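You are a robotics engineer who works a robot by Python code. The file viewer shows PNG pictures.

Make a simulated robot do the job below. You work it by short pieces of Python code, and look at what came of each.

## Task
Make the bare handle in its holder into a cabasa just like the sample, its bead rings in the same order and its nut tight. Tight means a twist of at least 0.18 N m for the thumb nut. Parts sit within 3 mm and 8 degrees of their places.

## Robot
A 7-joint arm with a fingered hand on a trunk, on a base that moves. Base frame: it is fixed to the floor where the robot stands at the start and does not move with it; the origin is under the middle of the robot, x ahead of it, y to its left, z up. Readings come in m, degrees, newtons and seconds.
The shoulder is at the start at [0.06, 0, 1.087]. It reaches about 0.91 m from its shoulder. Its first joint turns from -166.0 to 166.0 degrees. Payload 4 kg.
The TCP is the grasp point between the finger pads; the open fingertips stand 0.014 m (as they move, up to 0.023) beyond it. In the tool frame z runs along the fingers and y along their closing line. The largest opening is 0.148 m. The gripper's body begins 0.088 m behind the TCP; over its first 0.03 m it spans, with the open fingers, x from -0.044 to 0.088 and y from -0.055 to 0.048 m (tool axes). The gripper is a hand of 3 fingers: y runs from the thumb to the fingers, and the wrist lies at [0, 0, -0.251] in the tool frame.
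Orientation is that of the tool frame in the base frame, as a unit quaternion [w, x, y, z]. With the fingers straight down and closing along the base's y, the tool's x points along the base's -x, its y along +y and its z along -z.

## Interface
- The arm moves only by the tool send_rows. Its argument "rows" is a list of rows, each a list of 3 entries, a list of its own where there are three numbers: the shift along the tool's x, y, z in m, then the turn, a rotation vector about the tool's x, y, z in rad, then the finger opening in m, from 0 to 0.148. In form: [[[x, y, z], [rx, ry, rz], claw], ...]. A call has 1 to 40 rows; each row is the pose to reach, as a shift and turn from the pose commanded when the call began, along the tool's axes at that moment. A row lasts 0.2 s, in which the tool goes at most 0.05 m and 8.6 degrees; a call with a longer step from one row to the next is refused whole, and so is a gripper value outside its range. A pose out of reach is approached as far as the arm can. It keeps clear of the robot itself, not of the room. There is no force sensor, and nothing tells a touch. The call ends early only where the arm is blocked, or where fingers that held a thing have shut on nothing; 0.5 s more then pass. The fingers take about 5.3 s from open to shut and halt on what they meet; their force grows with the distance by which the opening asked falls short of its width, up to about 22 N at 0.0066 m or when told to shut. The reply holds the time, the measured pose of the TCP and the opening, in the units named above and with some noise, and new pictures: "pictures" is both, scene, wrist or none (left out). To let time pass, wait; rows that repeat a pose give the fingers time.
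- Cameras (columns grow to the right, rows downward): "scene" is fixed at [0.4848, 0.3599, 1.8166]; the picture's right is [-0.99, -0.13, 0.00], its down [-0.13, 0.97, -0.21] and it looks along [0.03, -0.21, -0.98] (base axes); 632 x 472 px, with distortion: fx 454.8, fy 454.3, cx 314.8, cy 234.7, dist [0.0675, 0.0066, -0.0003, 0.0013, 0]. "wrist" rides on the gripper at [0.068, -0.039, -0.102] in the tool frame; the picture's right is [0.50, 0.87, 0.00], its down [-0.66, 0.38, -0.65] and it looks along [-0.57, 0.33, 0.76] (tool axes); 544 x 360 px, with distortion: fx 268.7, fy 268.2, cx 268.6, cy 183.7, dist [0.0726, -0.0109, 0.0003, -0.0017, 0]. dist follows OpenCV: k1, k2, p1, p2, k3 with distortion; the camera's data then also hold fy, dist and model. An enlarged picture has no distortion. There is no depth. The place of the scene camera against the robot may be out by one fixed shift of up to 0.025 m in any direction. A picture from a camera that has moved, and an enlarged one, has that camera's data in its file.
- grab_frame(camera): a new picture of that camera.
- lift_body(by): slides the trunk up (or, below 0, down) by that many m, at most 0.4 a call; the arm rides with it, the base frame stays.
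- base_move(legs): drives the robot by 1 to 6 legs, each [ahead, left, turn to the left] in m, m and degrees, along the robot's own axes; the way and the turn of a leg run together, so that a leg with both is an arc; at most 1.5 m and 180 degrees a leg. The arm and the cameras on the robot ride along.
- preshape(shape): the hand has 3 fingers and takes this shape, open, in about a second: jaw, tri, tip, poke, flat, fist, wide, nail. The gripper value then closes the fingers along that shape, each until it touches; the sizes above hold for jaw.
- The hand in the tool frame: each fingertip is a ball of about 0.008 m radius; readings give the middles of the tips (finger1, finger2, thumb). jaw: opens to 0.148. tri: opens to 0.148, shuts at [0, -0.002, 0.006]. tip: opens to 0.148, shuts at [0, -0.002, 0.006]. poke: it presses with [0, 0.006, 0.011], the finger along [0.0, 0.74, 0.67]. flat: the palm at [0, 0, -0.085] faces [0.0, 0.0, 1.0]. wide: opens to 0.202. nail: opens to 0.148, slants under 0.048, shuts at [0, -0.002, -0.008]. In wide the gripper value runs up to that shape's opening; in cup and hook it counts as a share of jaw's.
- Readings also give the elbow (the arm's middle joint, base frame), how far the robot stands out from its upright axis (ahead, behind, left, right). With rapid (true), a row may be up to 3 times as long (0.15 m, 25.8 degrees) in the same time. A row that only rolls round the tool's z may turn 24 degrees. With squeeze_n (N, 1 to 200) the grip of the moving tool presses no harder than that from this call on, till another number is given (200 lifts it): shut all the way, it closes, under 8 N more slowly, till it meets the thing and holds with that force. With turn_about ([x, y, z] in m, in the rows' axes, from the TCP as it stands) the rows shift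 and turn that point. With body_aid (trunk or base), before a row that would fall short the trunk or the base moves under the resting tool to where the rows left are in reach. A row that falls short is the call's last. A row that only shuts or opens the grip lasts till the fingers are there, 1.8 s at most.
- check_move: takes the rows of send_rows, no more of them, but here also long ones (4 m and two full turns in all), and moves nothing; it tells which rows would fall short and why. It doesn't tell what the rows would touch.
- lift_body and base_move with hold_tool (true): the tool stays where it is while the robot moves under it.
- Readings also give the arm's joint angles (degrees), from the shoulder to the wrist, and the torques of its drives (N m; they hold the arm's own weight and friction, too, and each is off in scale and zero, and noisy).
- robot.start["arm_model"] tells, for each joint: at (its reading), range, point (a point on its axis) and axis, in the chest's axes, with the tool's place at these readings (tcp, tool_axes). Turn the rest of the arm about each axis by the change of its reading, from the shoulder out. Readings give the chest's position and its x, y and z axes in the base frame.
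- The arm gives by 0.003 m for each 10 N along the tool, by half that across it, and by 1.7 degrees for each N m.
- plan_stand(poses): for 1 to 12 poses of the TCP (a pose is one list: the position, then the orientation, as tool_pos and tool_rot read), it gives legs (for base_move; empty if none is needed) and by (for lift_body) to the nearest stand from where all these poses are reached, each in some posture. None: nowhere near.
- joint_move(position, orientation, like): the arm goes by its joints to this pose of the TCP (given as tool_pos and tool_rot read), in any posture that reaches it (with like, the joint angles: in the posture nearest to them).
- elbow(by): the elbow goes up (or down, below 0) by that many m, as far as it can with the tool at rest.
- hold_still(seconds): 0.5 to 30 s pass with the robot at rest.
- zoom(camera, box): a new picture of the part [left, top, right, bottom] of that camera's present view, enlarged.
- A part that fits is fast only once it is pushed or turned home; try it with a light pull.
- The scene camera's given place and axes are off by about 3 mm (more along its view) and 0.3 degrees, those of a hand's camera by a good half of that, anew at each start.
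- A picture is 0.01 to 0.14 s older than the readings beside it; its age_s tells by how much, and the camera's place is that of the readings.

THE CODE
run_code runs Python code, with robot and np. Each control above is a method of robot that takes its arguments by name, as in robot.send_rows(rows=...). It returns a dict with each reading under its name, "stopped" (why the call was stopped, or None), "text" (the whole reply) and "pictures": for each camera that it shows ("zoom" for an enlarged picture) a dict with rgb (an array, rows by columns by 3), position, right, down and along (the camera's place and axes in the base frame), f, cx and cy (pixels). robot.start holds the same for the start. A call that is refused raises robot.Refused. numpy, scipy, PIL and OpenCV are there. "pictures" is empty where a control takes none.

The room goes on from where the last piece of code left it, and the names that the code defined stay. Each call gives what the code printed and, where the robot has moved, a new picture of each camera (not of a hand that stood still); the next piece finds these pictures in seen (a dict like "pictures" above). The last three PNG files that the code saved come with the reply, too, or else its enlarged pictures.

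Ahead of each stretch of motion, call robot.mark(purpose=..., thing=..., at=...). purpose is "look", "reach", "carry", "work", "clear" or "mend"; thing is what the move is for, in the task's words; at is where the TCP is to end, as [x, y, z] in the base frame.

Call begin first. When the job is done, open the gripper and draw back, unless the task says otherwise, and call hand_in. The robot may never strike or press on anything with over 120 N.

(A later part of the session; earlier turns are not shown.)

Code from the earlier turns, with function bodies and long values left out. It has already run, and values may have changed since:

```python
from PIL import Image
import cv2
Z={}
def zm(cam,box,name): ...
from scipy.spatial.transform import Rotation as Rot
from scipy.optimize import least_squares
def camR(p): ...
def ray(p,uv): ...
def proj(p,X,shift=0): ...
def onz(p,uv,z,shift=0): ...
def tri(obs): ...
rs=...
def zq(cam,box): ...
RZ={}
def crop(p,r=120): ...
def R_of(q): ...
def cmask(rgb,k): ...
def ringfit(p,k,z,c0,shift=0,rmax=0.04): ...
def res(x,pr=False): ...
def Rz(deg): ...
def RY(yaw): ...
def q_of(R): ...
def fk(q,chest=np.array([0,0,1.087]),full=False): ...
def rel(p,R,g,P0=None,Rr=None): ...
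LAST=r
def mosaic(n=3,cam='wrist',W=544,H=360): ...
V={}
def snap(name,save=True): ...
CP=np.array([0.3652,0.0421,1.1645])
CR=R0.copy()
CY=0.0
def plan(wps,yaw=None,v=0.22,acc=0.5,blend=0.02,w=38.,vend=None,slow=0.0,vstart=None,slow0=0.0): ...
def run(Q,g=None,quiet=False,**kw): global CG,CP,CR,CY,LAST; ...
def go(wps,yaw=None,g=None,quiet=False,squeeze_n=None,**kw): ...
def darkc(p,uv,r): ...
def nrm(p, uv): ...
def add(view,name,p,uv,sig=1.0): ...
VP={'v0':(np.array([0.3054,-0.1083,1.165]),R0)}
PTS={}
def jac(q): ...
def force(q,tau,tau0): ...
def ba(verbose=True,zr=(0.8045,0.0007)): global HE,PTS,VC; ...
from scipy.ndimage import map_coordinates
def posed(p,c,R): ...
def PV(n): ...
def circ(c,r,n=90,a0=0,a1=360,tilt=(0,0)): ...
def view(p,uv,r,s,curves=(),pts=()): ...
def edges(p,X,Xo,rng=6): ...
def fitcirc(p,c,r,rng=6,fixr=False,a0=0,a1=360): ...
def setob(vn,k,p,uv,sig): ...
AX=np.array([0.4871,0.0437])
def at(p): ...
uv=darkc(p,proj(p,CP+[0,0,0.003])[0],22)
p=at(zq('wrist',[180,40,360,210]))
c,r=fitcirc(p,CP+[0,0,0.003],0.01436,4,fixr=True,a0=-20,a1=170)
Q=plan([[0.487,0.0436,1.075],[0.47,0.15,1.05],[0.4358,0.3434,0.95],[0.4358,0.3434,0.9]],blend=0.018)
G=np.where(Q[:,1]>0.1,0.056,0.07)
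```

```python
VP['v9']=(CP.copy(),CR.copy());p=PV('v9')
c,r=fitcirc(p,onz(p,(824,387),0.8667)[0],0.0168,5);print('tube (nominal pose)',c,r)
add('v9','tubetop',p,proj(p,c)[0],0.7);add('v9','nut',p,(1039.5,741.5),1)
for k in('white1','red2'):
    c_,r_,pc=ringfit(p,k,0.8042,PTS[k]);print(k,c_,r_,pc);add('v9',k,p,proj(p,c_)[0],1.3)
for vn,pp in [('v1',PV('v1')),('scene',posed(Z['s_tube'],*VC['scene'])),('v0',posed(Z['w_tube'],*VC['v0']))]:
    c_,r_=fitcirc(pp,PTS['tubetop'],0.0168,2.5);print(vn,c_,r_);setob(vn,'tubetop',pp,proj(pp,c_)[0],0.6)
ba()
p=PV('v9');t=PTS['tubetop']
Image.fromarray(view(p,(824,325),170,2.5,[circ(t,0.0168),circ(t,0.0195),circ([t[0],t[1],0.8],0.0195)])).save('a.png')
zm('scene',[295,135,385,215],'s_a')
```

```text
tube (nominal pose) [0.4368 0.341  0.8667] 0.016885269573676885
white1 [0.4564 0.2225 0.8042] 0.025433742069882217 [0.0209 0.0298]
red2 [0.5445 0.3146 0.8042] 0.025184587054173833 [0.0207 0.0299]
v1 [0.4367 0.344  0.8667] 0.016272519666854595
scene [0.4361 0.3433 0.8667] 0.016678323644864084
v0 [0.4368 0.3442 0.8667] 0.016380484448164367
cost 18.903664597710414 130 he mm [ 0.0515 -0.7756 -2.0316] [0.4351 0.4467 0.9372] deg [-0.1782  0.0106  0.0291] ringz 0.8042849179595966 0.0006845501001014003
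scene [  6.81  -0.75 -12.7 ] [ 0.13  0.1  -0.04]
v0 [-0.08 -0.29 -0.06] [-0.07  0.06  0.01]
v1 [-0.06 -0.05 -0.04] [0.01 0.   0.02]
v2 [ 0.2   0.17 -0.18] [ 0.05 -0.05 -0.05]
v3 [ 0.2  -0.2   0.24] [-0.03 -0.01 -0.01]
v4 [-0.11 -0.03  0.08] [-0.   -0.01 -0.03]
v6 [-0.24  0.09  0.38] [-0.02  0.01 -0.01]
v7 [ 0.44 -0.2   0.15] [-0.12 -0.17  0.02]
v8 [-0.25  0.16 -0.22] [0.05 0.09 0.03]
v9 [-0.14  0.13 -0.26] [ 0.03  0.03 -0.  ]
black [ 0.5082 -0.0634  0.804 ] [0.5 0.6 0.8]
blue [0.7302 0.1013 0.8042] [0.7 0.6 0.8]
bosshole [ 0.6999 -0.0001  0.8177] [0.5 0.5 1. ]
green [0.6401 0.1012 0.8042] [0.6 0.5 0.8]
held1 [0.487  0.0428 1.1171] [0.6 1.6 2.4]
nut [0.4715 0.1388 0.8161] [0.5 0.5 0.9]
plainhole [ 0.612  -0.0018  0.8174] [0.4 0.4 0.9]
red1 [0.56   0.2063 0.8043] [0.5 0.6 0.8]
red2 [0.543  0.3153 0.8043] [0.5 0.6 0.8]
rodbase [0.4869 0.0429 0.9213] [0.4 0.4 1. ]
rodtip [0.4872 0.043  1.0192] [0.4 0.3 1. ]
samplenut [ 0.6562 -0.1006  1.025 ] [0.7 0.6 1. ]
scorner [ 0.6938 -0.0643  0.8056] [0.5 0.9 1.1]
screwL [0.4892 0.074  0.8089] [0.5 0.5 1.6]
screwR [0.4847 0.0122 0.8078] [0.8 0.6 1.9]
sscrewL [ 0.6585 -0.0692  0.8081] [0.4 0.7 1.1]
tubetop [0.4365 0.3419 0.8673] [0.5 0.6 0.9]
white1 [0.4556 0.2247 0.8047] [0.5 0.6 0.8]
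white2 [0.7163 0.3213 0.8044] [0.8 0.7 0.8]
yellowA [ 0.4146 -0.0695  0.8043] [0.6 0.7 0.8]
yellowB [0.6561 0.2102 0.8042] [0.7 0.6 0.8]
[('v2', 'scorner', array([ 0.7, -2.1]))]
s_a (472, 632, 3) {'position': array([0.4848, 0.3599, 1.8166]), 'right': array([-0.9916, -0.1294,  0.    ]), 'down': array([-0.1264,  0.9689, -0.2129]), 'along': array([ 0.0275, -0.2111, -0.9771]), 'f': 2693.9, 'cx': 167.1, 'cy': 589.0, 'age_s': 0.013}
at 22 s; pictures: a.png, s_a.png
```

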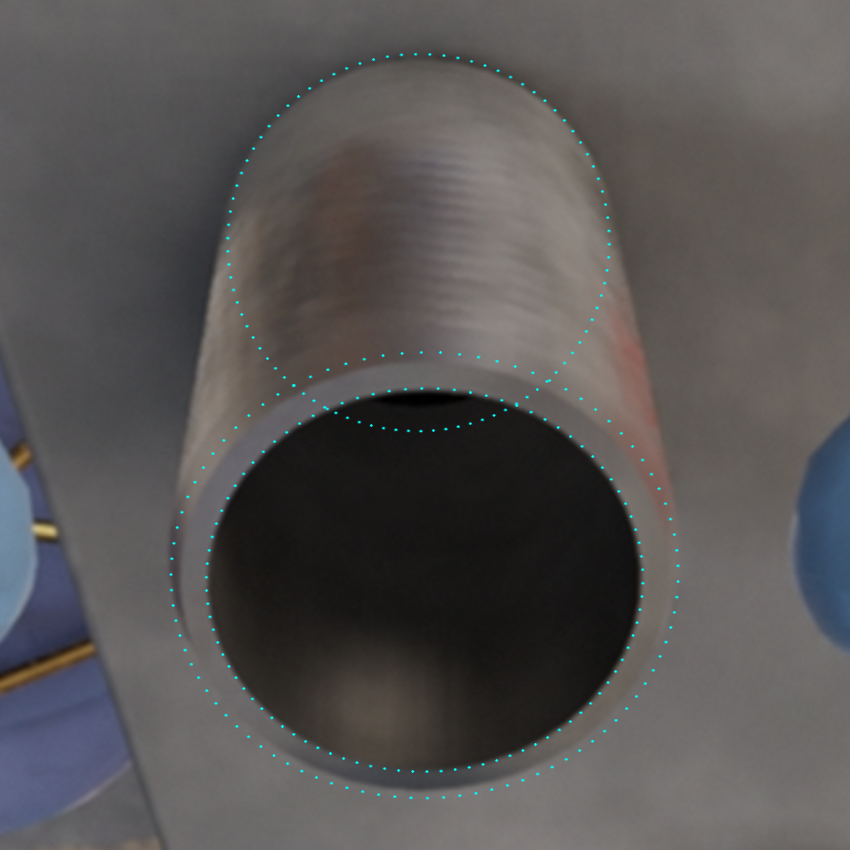

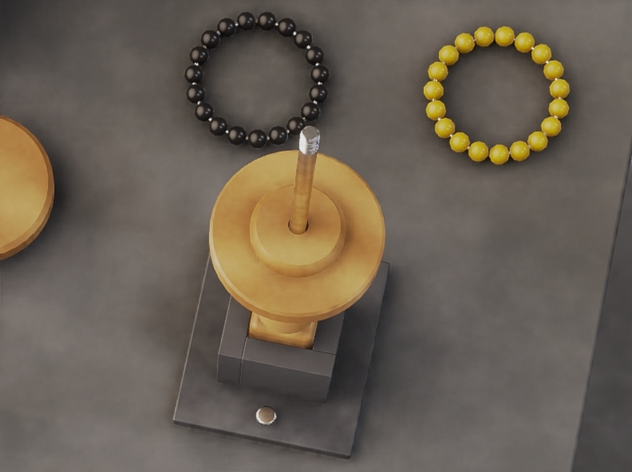

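```python
robot.mark(purpose='reach',thing='ribbed steel cylinder of the cabasa',at=[0.4366,0.3418,0.851])
Q=plan([[0.4366,0.3418,0.885],[0.4366,0.3418,0.851]],v=0.1,acc=0.3,blend=0.005)
run(np.vstack([Q,Q[-1]]),[0.05]*len(Q)+[0],squeeze_n=12)
pa=at(zq('wrist',[180,50,360,250]))
assert 0.033<LAST['grip_width']<0.042
robot.mark(purpose='carry',thing='ribbed steel cylinder of the cabasa',at=[0.4873,0.0433,0.982])
Q=plan([[0.4366,0.3418,0.92],[0.47,0.14,1.11],[0.4873,0.0433,1.125],[0.4873,0.0433,1.08]],blend=0.018);print(Q)
run(Q)
snap('v10');VP['v10']=(CP.copy(),CR.copy())
p=PV('v10')
for pp,P in((pa,np.array([0.4366,0.3418,0.851])),(p,CP)):
    c,r=fitcirc(pp,P+[0,0,0.0163],0.0166,5);print(c-P,r)
Image.fromarray(view(p,(816,440),300,1.6,[circ(c,r),circ(c-[0,0,0.067],0.0195),circ(PTS['rodbase']+[0,0,0.0177],0.01436)])).save('a.png')
```

```text
t 24.3 cmd [0.4366 0.3418 0.851 ] -135.0 err mm [-0.8  0.4 -0.3] deg [-0.04  0.11  0.13] grip 0.036 stopped None
  tips [[0.0226, 0.0114, 0.006], [-0.0216, 0.0126, 0.0058], [-0.0006, -0.0259, 0.0063]] q [-31.6, 27.2, -0.5, 124.9, 0.5, 28.0, 75.7] tau [-0.16, -12.13, 0.25, -3.97, -0.03, 0.0, 0.01] elbow [0.2774, 0.2479, 1.3725] chest [0.0611, 0.1506, 1.0862]
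[[   0.4366    0.3418    0.8602 -135.    ]
 [   0.4366    0.3416    0.8875 -135.    ]
 [   0.4381    0.3328    0.9249 -135.    ]
 [   0.4427    0.3049    0.9547 -135.    ]
 [   0.4477    0.2745    0.9833 -135.    ]
 [   0.4528    0.2441    1.012  -135.    ]
 [   0.4578    0.2137    1.0406 -135.    ]
 [   0.4628    0.1832    1.0693 -135.    ]
 [   0.468     0.1524    1.0971 -135.    ]
 [   0.4743    0.1161    1.1133 -135.    ]
 [   0.4815    0.0755    1.1198 -135.    ]
 [   0.4866    0.047     1.1123 -135.    ]
 [   0.4873    0.0434    1.089  -135.    ]
 [   0.4873    0.0433    1.08   -135.    ]]
t 27.5 cmd [0.4873 0.0433 1.08  ] -135.0 err mm [-0.6  1.5  0.5] deg [-0.04  0.11  0.13] grip 0.0371 stopped None
  tips [[0.0226, 0.0114, 0.006], [-0.0216, 0.0126, 0.0058], [-0.0003, -0.0252, 0.0051]] q [-3.4, 6.0, -21.0, 106.5, 2.2, 68.1, 26.6] tau [-0.42, -9.26, 0.22, -6.24, -0.11, -0.08, 0.04] elbow [0.1886, 0.1397, 1.4201] chest [0.0611, 0.1505, 1.0863]
[-0.0005 -0.0002  0.0163] 0.016755793878855684
[ 0.0002 -0.0003  0.0163] 0.016487482985030895
at 28 s; pictures: scene, wrist, v10.png, a.png
```

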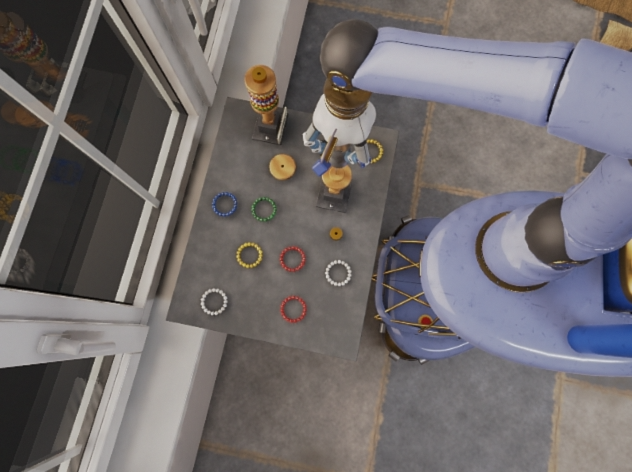

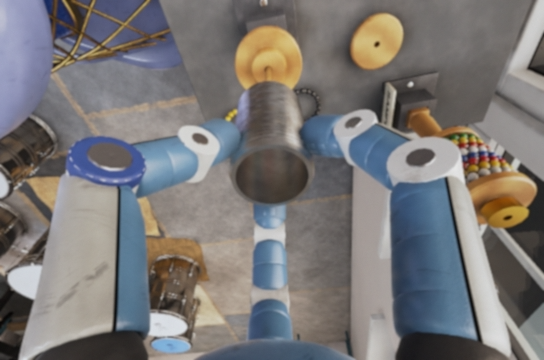

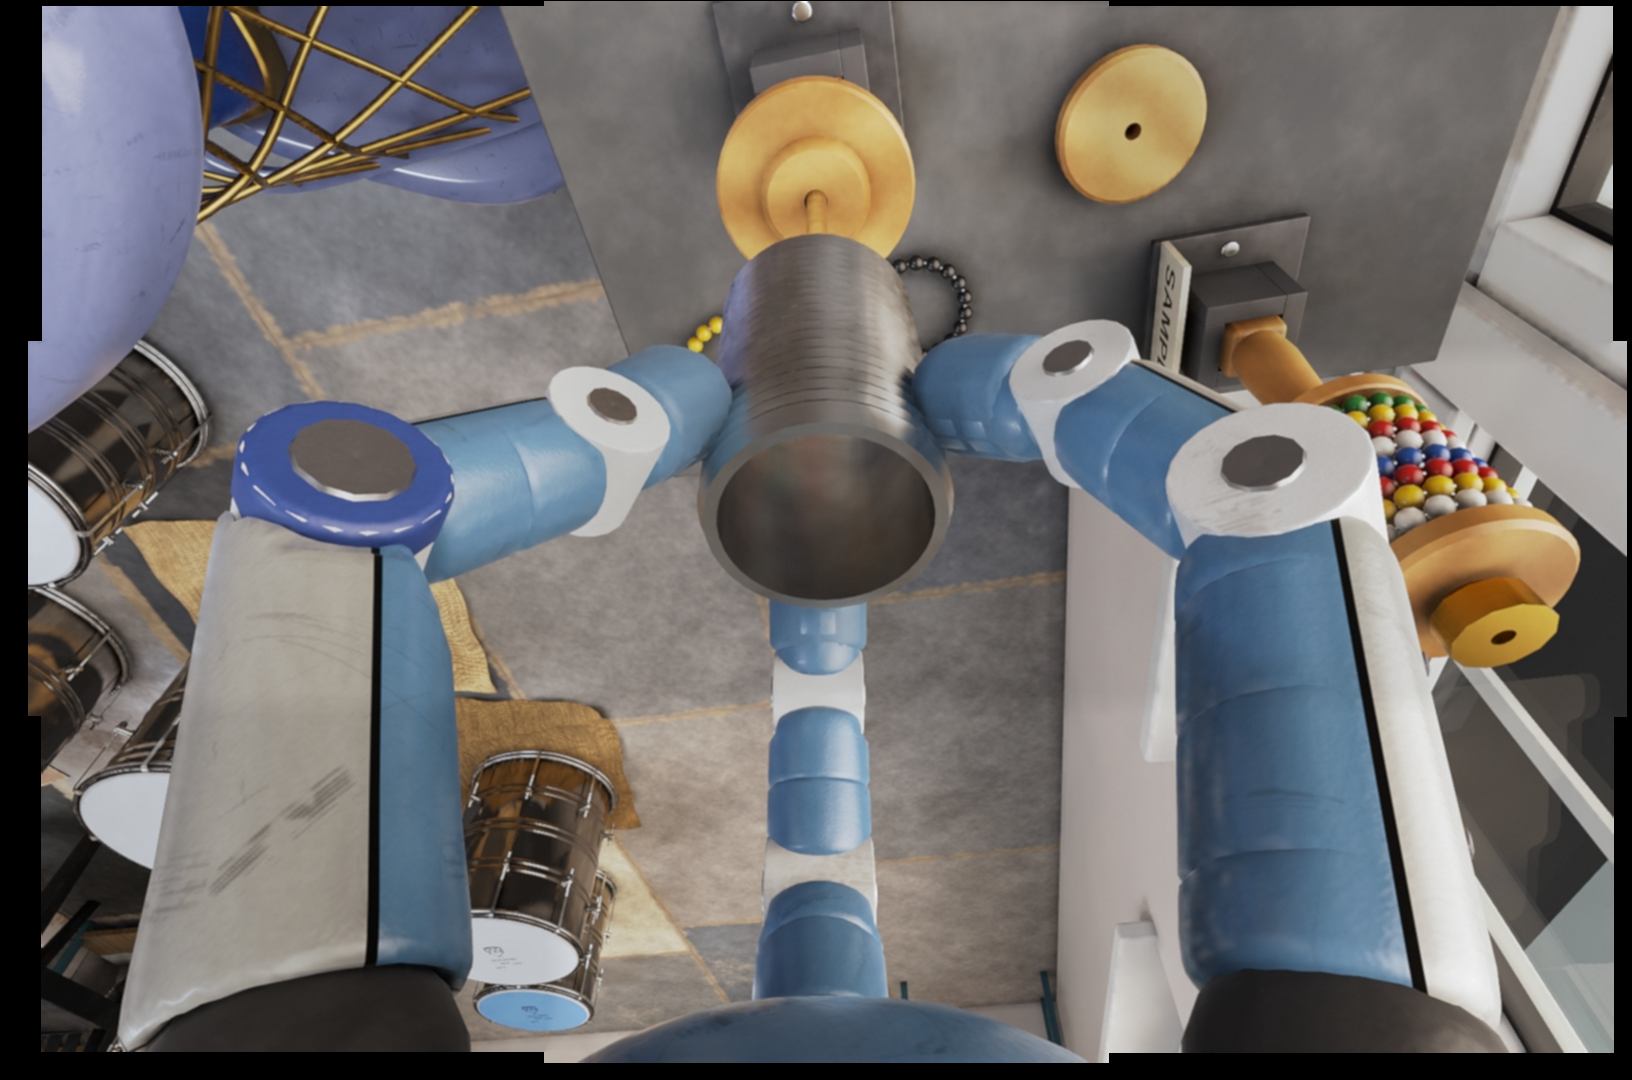

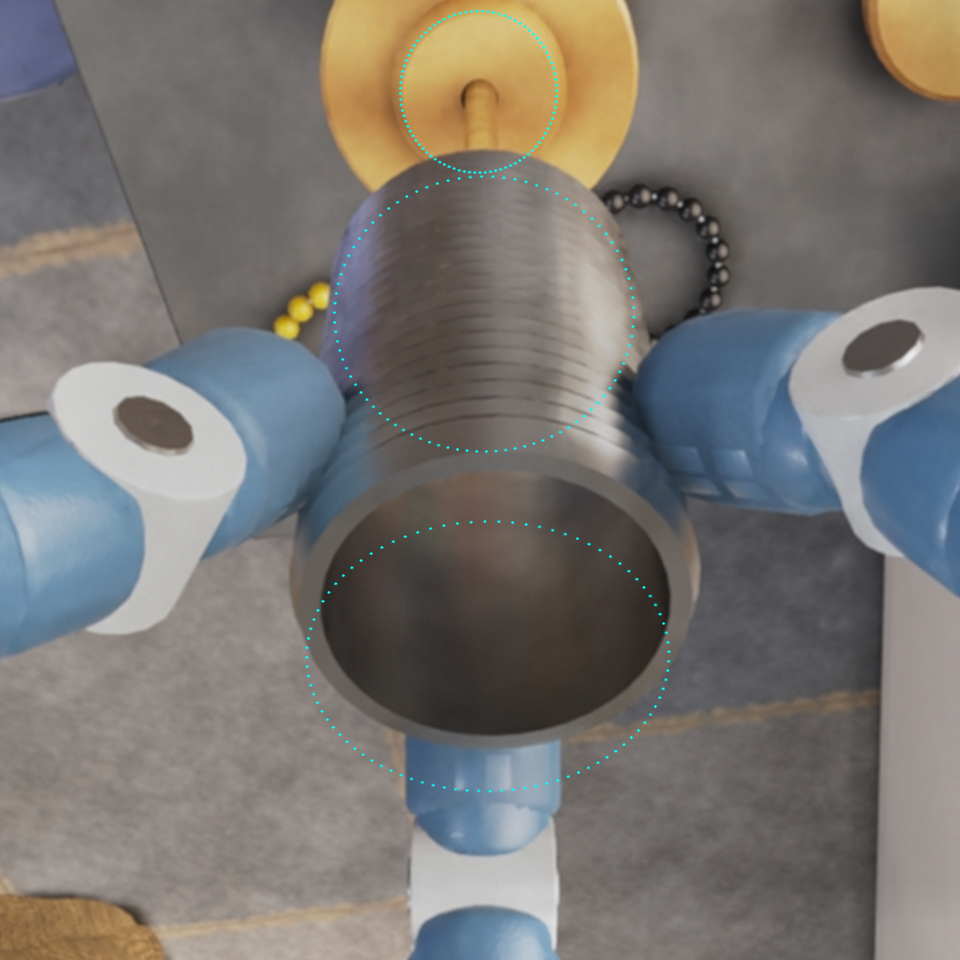

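```python
def fitmodel(p,model,x0,rngs=(8,4,2.5),prior=None,xs=None):
    "model(x)->list of 3D curves; fits by edges"
    x=np.array(x0,float)
    for rg in rngs:
        Es=[];Ns=[];Ws=[]
        for X in model(x):
            E,g=edges(p,X,X,rg);a=proj(p,X);t=np.gradient(a,axis=0);n=np.c_[t[:,1],-t[:,0]];n/=np.linalg.norm(n,axis=1)[:,None]
            Es.append(E);Ns.append(n);Ws.append(np.minimum(g/np.median(g),1))
        E=np.vstack(Es);N=np.vstack(Ns);W=np.concatenate(Ws)
        fn=lambda x:np.r_[W*((proj(p,np.vstack(model(x)))-E)*N).sum(1)/0.6,[] if prior is None else prior(x)]
        f=least_squares(fn,x,loss='cauchy',x_scale=0.001 if xs is None else xs);x=f.x
    return x
def tubem(x,full=False):
    T=Rot.from_rotvec([x[3],x[4],0]).as_matrix()
    return [circ(x[:3],0.0167,120,tilt=x[3:5]),circ(x[:3]+T@[0,0,-0.0665],0.0194,60,CY+210-70,CY+210+70,tilt=x[3:5])]
p=PV('v10');c=onz(p,(826,515),CP[2]+0.009)[0]
x=fitmodel(p,tubem,[*c,0,0]);T=Rot.from_rotvec([x[3],x[4],0]).as_matrix();print(x[:3]-CP,np.degrees(x[3:]),'bottom',x[:3]+T@[0,0,-0.067]-CP)
b,r=fitcirc(p,PTS['rodbase']+[0,0,0.0177],0.01436,4,fixr=True,a0=-60,a1=200);print(b)
a1=view(p,(816,440),300,1.4,tubem(x))
P=np.array([0.4366,0.3418,0.851]);a2=view(pa,(272,179),179,420/179,tubem(np.r_[P+[0,0,0.0163],0,0]))
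Image.fromarray(np.hstack([a1[:839],a2[:839]])).save('a.png')
p2=zq('scene',[295,115,385,200]);p2=posed(p2,*VC['scene']);Image.fromarray(view(p2,(316,236),236,2,tubem(x))).save('b.png')
```

```text
[0.0017 0.0025 0.011 ] [-1.1648  1.0774] bottom [ 0.0004  0.0011 -0.056 ]
[0.4869 0.0422 0.939 ]
at 28 s; pictures: a.png, b.png
```

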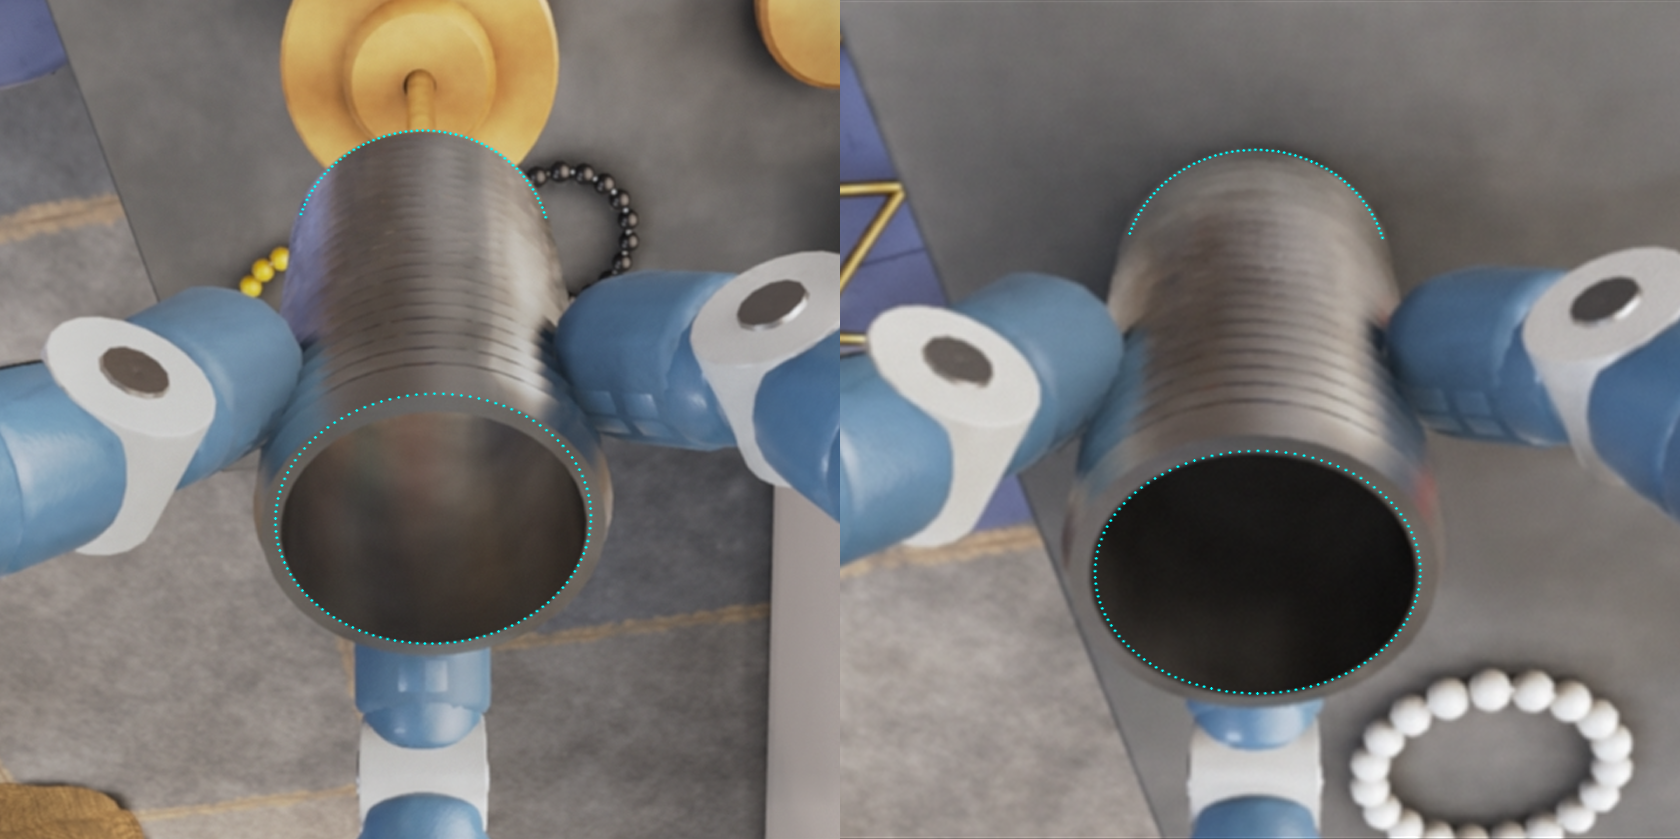

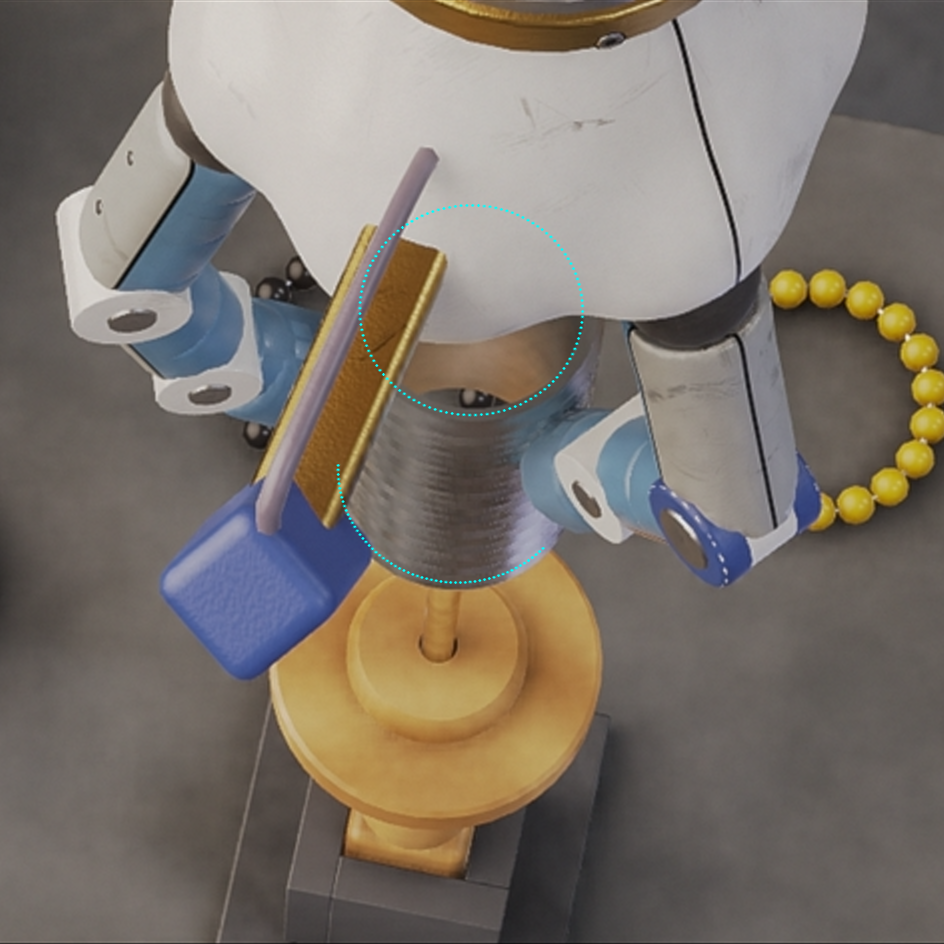

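```python
pn=at(zq('wrist',[190,60,350,215]))
def tubem(x,full=False):
    T=Rot.from_rotvec([x[3],x[4],0]).as_matrix()
    return [circ(x[:3],0.0166,120,tilt=x[3:5]),circ(x[:3]+T@[0,0,-0.0665],0.0194,60,CY+210-70,CY+210+70,tilt=x[3:5])]
c=onz(p,(826,522),CP[2]+0.009)[0]
for pp,P,cc in((pa,np.array([0.4366,0.3418,0.851]),np.array([0.4366,0.3418,0.8673])),(p,CP,c),(pn,CP,c)):
    x=fitmodel(pp,tubem,[*cc,0,0],rngs=(4,3,2));T=Rot.from_rotvec([x[3],x[4],0]).as_matrix();print(x[:3]-P,np.degrees(x[3:]),'bottom',x[:3]+T@[0,0,-0.067]-P)
Image.fromarray(np.hstack([view(pn,(272,179),180,2.4,tubem(x)),view(p2,(316,200),144,3,tubem(x))])).save('a.png')
```

```text
[-0.0003  0.0004  0.017 ] [-0.1308 -0.2375] bottom [-0.0001  0.0003 -0.05  ]
[ 0.001  -0.0003  0.0089] [0.8283 0.638 ] bottom [ 0.0003  0.0007 -0.0581]
[ 0.001  -0.0003  0.0088] [0.7994 0.6783] bottom [ 0.0002  0.0006 -0.0582]
at 28 s; pictures: a.png
```

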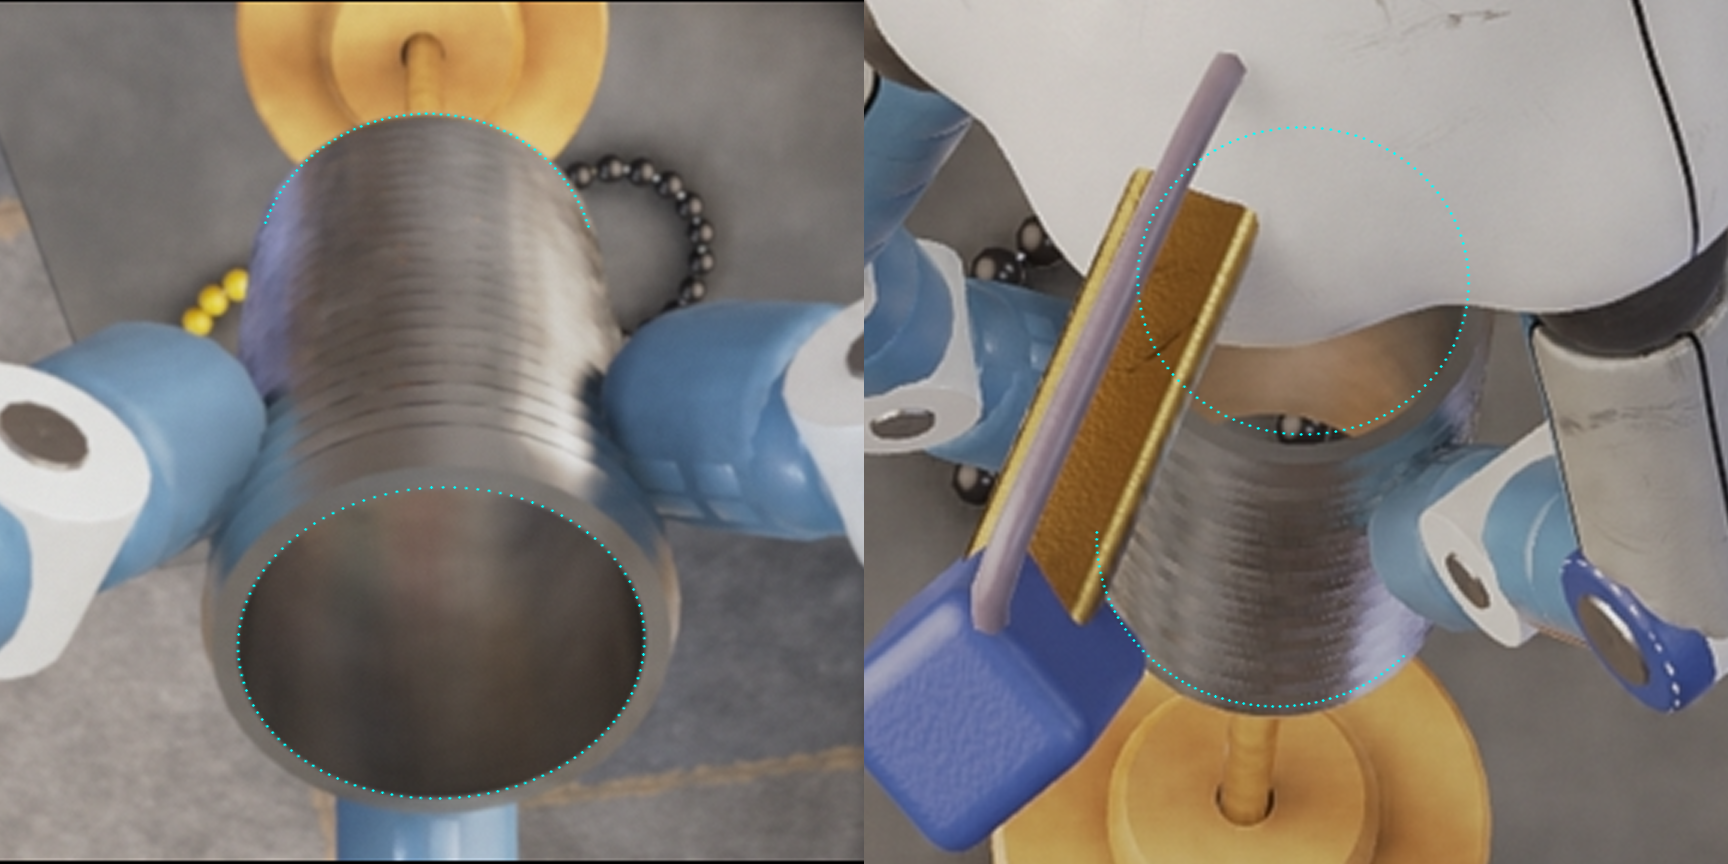

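```python
go([[0.4871,0.0428,0.9895]],v=0.1,acc=0.3,vend=0.025,slow=0.012)
pn=at(zq('wrist',[170,40,370,240]))
x=fitmodel(pn,tubem,[*(CP+[0.001,0,0.0088]),0,0],rngs=(4,3,2));T=Rot.from_rotvec([x[3],x[4],0]).as_matrix();print(x[:3],np.degrees(x[3:]),'bottom',x[:3]+T@[0,0,-0.067])
Image.fromarray(view(pn,(272,179),180,2.4,tubem(x))).save('a.png')
```

```text
t 29.4 cmd [0.4871 0.0428 0.9895] -135.0 err mm [-1.2  0.2 -1.6] deg [-0.09  0.21  0.13] grip 0.0369 stopped None
  tips [[0.0229, 0.0132, 0.0062], [-0.0216, 0.0126, 0.0058], [-0.0006, -0.0245, 0.0055]] q [-1.9, 12.5, -20.5, 115.9, 5.3, 52.6, 23.6] tau [-0.25, -9.93, -0.32, -5.62, -0.09, 0.11, 0.04] elbow [0.2243, 0.1425, 1.4075] chest [0.0612, 0.1505, 1.0863]
[0.4883 0.0421 0.9984] [0.6829 0.5855] bottom [0.4876 0.0429 0.9314]
at 29 s; pictures: scene, wrist, a.png
```

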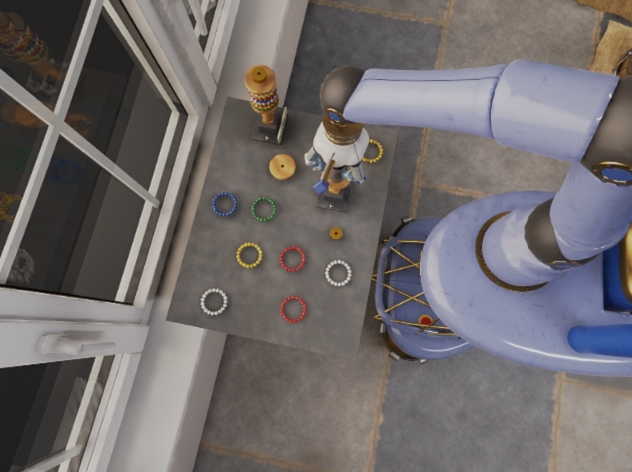

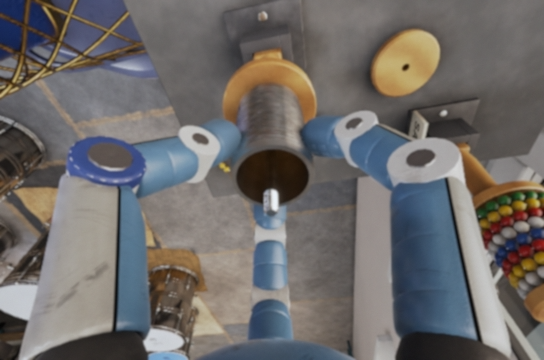

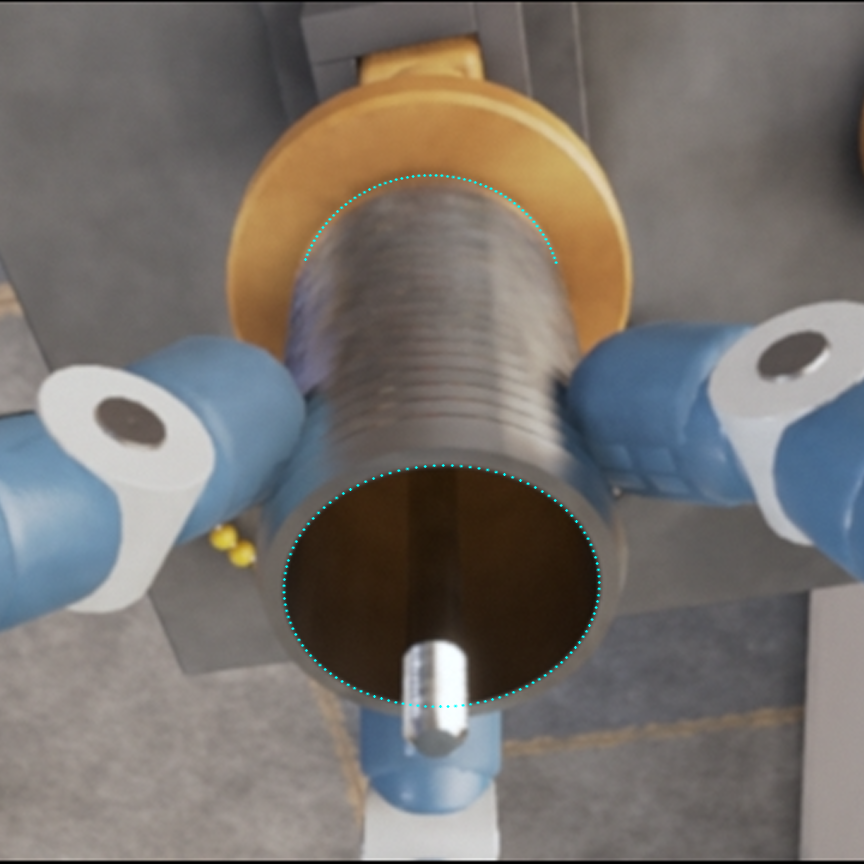

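```python
robot.mark(purpose='clear',thing='ribbed steel cylinder of the cabasa',at=[0.487,0.043,1.05])
run([[*CP,CY]],0.052)
pn=at(zq('wrist',[170,40,370,240]))
c,r=fitcirc(pn,[0.4873,0.0425,0.9975],0.0166,5);print('tube top',c,r);Image.fromarray(view(pn,(272,179),180,2.4,[circ(c,r),circ(PTS['rodtip'],0.002,16)])).save('a.png')
g=PTS['green']
robot.mark(purpose='reach',thing='green bead ring',at=[g[0],g[1],0.8145])
Q=plan([[0.4871,0.0428,1.065],[0.58,0.078,1.05],[g[0],g[1],0.92],[g[0],g[1],0.835]],blend=0.016);print(Q)
run(Q,0.069)
snap('v11');VP['v11']=(CP.copy(),CR.copy())
print(ringfit(PV('v11'),'green',0.8042,g))
```

```text
t 30.6 cmd [0.4871 0.0428 0.9895] -135.0 err mm [-1.3  0.2 -1.6] deg [-0.04  0.11  0.13] grip 0.051 stopped None
  tips [[0.0286, 0.0171, 0.0055], [-0.03, 0.0176, 0.0064], [0.001, -0.0332, 0.0058]] q [-1.9, 12.4, -20.5, 116.0, 5.4, 52.5, 23.6] tau [0.04, -9.38, -0.34, -5.54, -0.02, 0.02, -0.02] elbow [0.2243, 0.1425, 1.4075] chest [0.0611, 0.1505, 1.0863]
tube top [0.4871 0.043  0.9975] 0.016732776684378975
[[   0.4871    0.0428    0.9986 -135.    ]
 [   0.4871    0.0428    1.0257 -135.    ]
 [   0.4939    0.0454    1.0584 -135.    ]
 [   0.5275    0.0581    1.0585 -135.    ]
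 [   0.5655    0.0725    1.0511 -135.    ]
 [   0.5911    0.0823    1.0255 -135.    ]
 [   0.6086    0.089     0.9882 -135.    ]
 [   0.6259    0.0957    0.9507 -135.    ]
 [   0.6387    0.1007    0.912  -135.    ]
 [   0.6401    0.1012    0.8713 -135.    ]
 [   0.6401    0.1012    0.8441 -135.    ]
 [   0.6401    0.1012    0.835  -135.    ]]
t 33.5 cmd [0.6401 0.1012 0.835 ] -135.0 err mm [-0.4  1.2 -0.8] deg [-0.09  0.21  0.13] grip 0.0682 stopped None
  tips [[0.036, 0.0208, 0.0055], [-0.0365, 0.021, 0.0059], [0.0008, -0.0424, 0.0063]] q [-3.3, 47.5, -12.6, 88.8, 13.0, 45.3, 30.4] tau [0.07, -17.05, -0.93, -4.76, 0.01, -0.05, -0.04] elbow [0.3932, 0.157, 1.2864] chest [0.0613, 0.1505, 1.0863]
(array([0.6401, 0.0999, 0.8042]), np.float64(0.025167401949668017), array([0.0209, 0.0293]))
at 33 s; pictures: scene, wrist, a.png, v11.png
```

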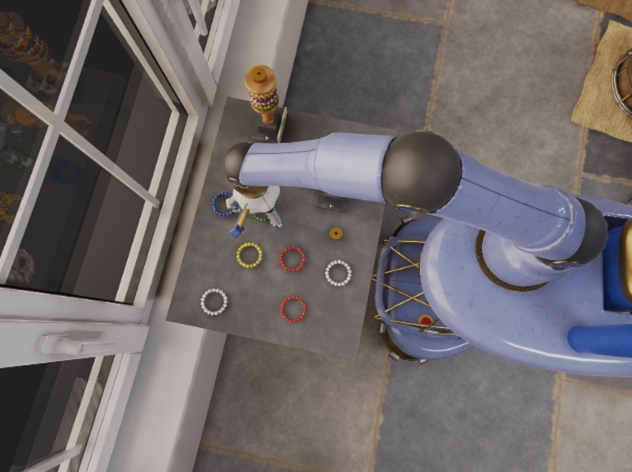

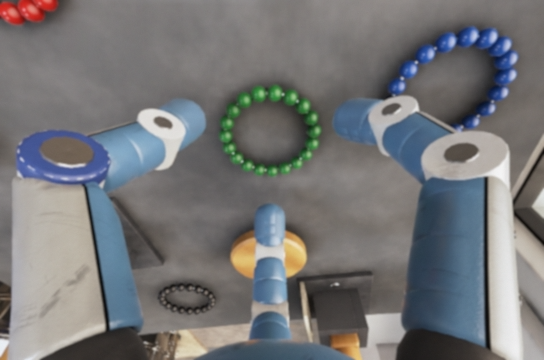

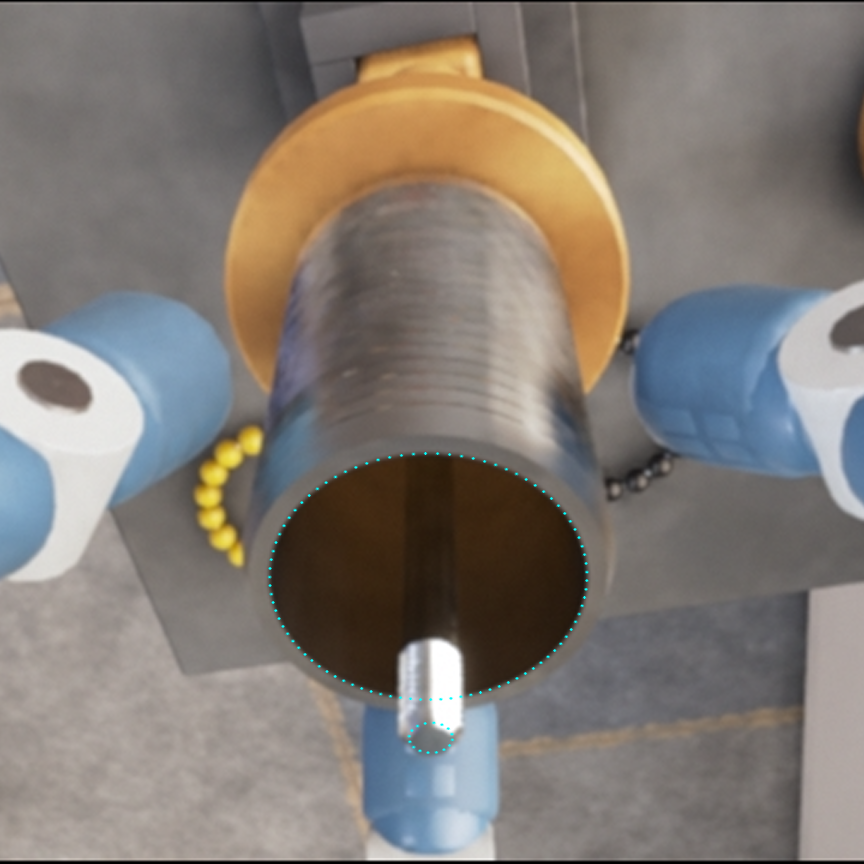

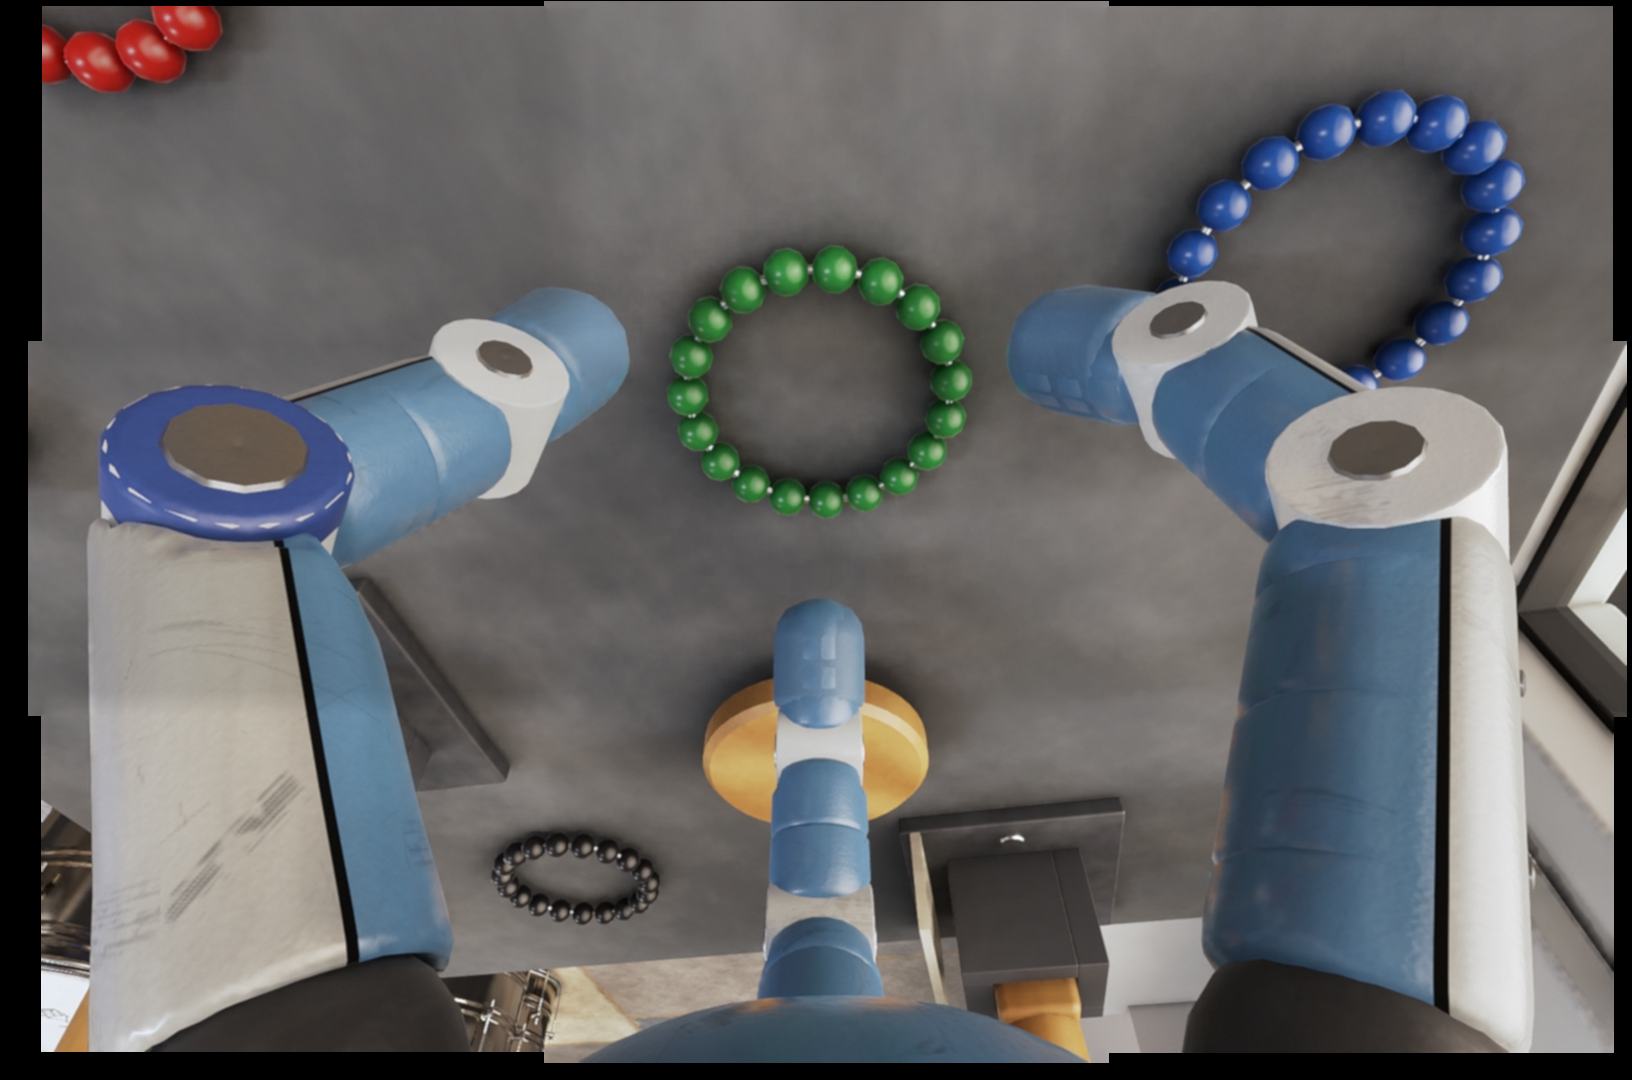

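```python
RR=0.0248;RB=0.0039
def beads(x,R=None):
    a=x[5]+np.arange(19)*2*np.pi/19;T=Rot.from_rotvec([x[3],x[4],0]).as_matrix();R=RR if R is None else R
    return x[:3]+np.c_[R*np.cos(a),R*np.sin(a),0*a]@T.T
def beadarcs(p,x,R=None,rb=None,idx=None):
    B=beads(x,R);out=[];rb=RB if rb is None else rb
    for i in (range(19) if idx is None else idx):
        v=B[i]-p['position'];v/=np.linalg.norm(v);t=B[(i+1)%19]-B[i-1];t-=v*(t@v);t/=np.linalg.norm(t);n=np.cross(v,t)
        a=np.radians(np.linspace(-40,40,7))
        for s in(1,-1): out.append(B[i]+rb*(s*np.cos(a)[:,None]*n+np.sin(a)[:,None]*t))
    return out
def phase(p,k,c):
    m=cv2.GaussianBlur(cmask(p['rgb'],k).astype(np.float32),(0,0),1);best=[]
    for ph in np.linspace(0,2*np.pi/19,24,endpoint=False):
        uv=proj(p,np.vstack(beadarcs(p,np.r_[c,0,0,ph],rb=0.0033)));best.append((map_coordinates(m,[uv[:,1],uv[:,0]],order=1).mean(),ph))
    return max(best)[1]
def ringflat(p,k,c0,z):
    c,r,_=ringfit(p,k,z,c0);ph=phase(p,k,c);s=p['f']/np.linalg.norm(c-p['position'])*0.001
    y=fitmodel(p,lambda y:beadarcs(p,np.r_[y[:2],z,0,0,y[2]],y[3],y[4]),[*c[:2],ph,r,RB],rngs=(max(s,2),max(s*.6,1.5)))
    return np.r_[y[:2],z],y[3],y[4],y[2]
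for vn,ks in {'v1':['black','blue','green','yellowB','red1','red2','white1','white2'],'v2':['black','blue','green','red1'],'v9':['white1','red2'],'v11':['green','black']}.items():
    p=PV(vn)
    for k in ks:
        c,R,rb,ph=ringflat(p,k,PTS[k],0.8043);print(vn,k,c,round(R,5),round(rb,5),round(np.degrees(ph),1));setob(vn,k,p,proj(p,c)[0],0.7)
for k in rs:
    for vn,p in zip(('scene','v0'),RZ[k]):
        p=posed(p,*VC[vn]);c,R,rb,ph=ringflat(p,k,PTS[k],0.8043);print(vn,k,c,round(R,5),round(rb,5),round(np.degrees(ph),1));setob(vn,k,p,proj(p,c)[0],0.3 if vn=='scene' else 0.7)
add('v11','scorner',V['v11'],(1124,812),1.5)
ba(zr=(0.8053,0.0007))
```

```text
v1 black [ 0.5073 -0.0635  0.8043] 0.02479 0.00371 3.0
v1 blue [0.7308 0.1013 0.8043] 0.02492 0.00394 3.8
v1 green [0.6404 0.1013 0.8043] 0.02495 0.0039 12.0
v1 yellowB [0.6566 0.2103 0.8043] 0.02496 0.00391 14.7
v1 red1 [0.5603 0.2064 0.8043] 0.02496 0.00377 9.0
v1 red2 [0.543  0.3153 0.8043] 0.02497 0.00375 12.4
v1 white1 [0.4556 0.2248 0.8043] 0.02509 0.0039 7.0
v1 white2 [0.7165 0.3215 0.8043] 0.0251 0.00375 16.7
v2 black [ 0.5078 -0.0632  0.8043] 0.02455 0.00387 2.5
v2 blue [0.7305 0.1014 0.8043] 0.02496 0.00387 3.7
v2 green [0.6401 0.1013 0.8043] 0.025 0.00377 12.3
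v2 red1 [0.5598 0.2064 0.8043] 0.02494 0.00374 9.2
v9 white1 [0.4554 0.2247 0.8043] 0.025 0.00392 6.9
v9 red2 [0.5431 0.3152 0.8043] 0.02495 0.00372 12.3
v11 green [0.6401 0.0999 0.8043] 0.02507 0.00374 12.1
v11 black [ 0.5108 -0.0605  0.8043] 0.02487 0.00382 8.0
scene yellowA [ 0.4146 -0.0696  0.8043] 0.02501 0.00388 3.4
v0 yellowA [ 0.4151 -0.0693  0.8043] 0.02499 0.00391 3.4
scene black [ 0.5093 -0.0636  0.8043] 0.02503 0.00366 2.7
v0 black [ 0.5075 -0.0644  0.8043] 0.02477 0.00363 2.4
scene blue [0.7304 0.1012 0.8043] 0.02498 0.00365 3.7
v0 blue [0.7305 0.1013 0.8043] 0.02499 0.0039 3.7
scene green [0.6404 0.1013 0.8043] 0.02496 0.00369 12.2
v0 green [0.6404 0.1013 0.8043] 0.02494 0.00379 12.2
scene yellowB [0.6563 0.2102 0.8043] 0.025 0.00388 14.5
v0 yellowB [0.6562 0.2103 0.8043] 0.02492 0.00388 14.6
scene red1 [0.5601 0.2063 0.8043] 0.02496 0.00382 9.1
v0 red1 [0.5602 0.2064 0.8043] 0.02496 0.00372 9.1
scene white1 [0.4553 0.2246 0.8043] 0.025 0.0039 6.9
v0 white1 [0.4557 0.225  0.8043] 0.02505 0.00386 7.0
scene red2 [0.5428 0.3154 0.8043] 0.02496 0.00377 12.3
v0 red2 [0.5428 0.3152 0.8043] 0.02497 0.00371 12.3
scene white2 [0.7158 0.3211 0.8043] 0.02501 0.00388 16.7
v0 white2 [0.7173 0.3223 0.8043] 0.02518 0.00346 16.5
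cost 27.53696465668569 136 he mm [ 0.148  -0.9631 -2.7985] [0.4057 0.4278 0.8889] deg [-0.1673 -0.0405  0.0136] ringz 0.8050221314471938 0.0006969419008241792
scene [  6.32  -1.92 -11.86] [ 0.19  0.07 -0.06]
v0 [-0.27 -0.17 -0.07] [-0.08  0.12 -0.01]
v1 [-0.11  0.01 -0.11] [-0.    0.07  0.03]
v11 [ 0.07  0.74 -0.07] [-0.05  0.12  0.05]
v2 [ 0.22  0.18 -0.32] [ 0.08 -0.03 -0.08]
v3 [ 0.19 -0.3   0.29] [-0.03 -0.02 -0.02]
v4 [-0.13 -0.16  0.14] [-0.01 -0.01 -0.03]
v6 [-0.25 -0.02  0.44] [-0.03  0.01 -0.01]
v7 [ 0.48 -0.34  0.18] [-0.12 -0.2   0.03]
v8 [-0.25  0.01 -0.15] [0.02 0.07 0.02]
v9 [-0.12  0.03 -0.2 ] [0.01 0.04 0.01]
black [ 0.5083 -0.064   0.8035] [0.4 0.4 0.9]
blue [0.7303 0.1011 0.8051] [0.6 0.5 0.8]
bosshole [ 0.6997 -0.0003  0.8185] [0.5 0.5 0.9]
green [0.64   0.1009 0.8053] [0.4 0.4 0.8]
held1 [0.4867 0.042  1.117 ] [0.6 1.6 2.4]
nut [0.4713 0.1386 0.8169] [0.5 0.5 0.9]
plainhole [ 0.6118 -0.0019  0.8183] [0.4 0.4 0.9]
red1 [0.5599 0.2062 0.805 ] [0.5 0.5 0.8]
red2 [0.5429 0.3151 0.805 ] [0.5 0.5 0.8]
rodbase [0.4867 0.0427 0.9221] [0.4 0.3 0.9]
rodtip [0.4871 0.0428 1.02  ] [0.4 0.3 1. ]
samplenut [ 0.6559 -0.1007  1.0259] [0.7 0.5 1. ]
scorner [ 0.6935 -0.0642  0.8068] [0.5 0.8 1. ]
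screwL [0.489  0.0738 0.8096] [0.5 0.5 1.6]
screwR [0.4846 0.012  0.8084] [0.8 0.6 1.9]
sscrewL [ 0.6583 -0.0693  0.809 ] [0.4 0.7 1. ]
tubetop [0.4363 0.3418 0.8679] [0.5 0.6 0.8]
white1 [0.4553 0.2245 0.8051] [0.4 0.5 0.8]
white2 [0.7159 0.3209 0.8052] [0.7 0.6 0.8]
yellowA [ 0.4147 -0.0695  0.8051] [0.5 0.6 0.8]
yellowB [0.6562 0.21   0.805 ] [0.5 0.5 0.8]
[('v2', 'scorner', array([ 1., -2.])), ('scene', 'black', array([2.2, 0.9]))]
at 33 s; pictures: none, as the robot has not moved
```

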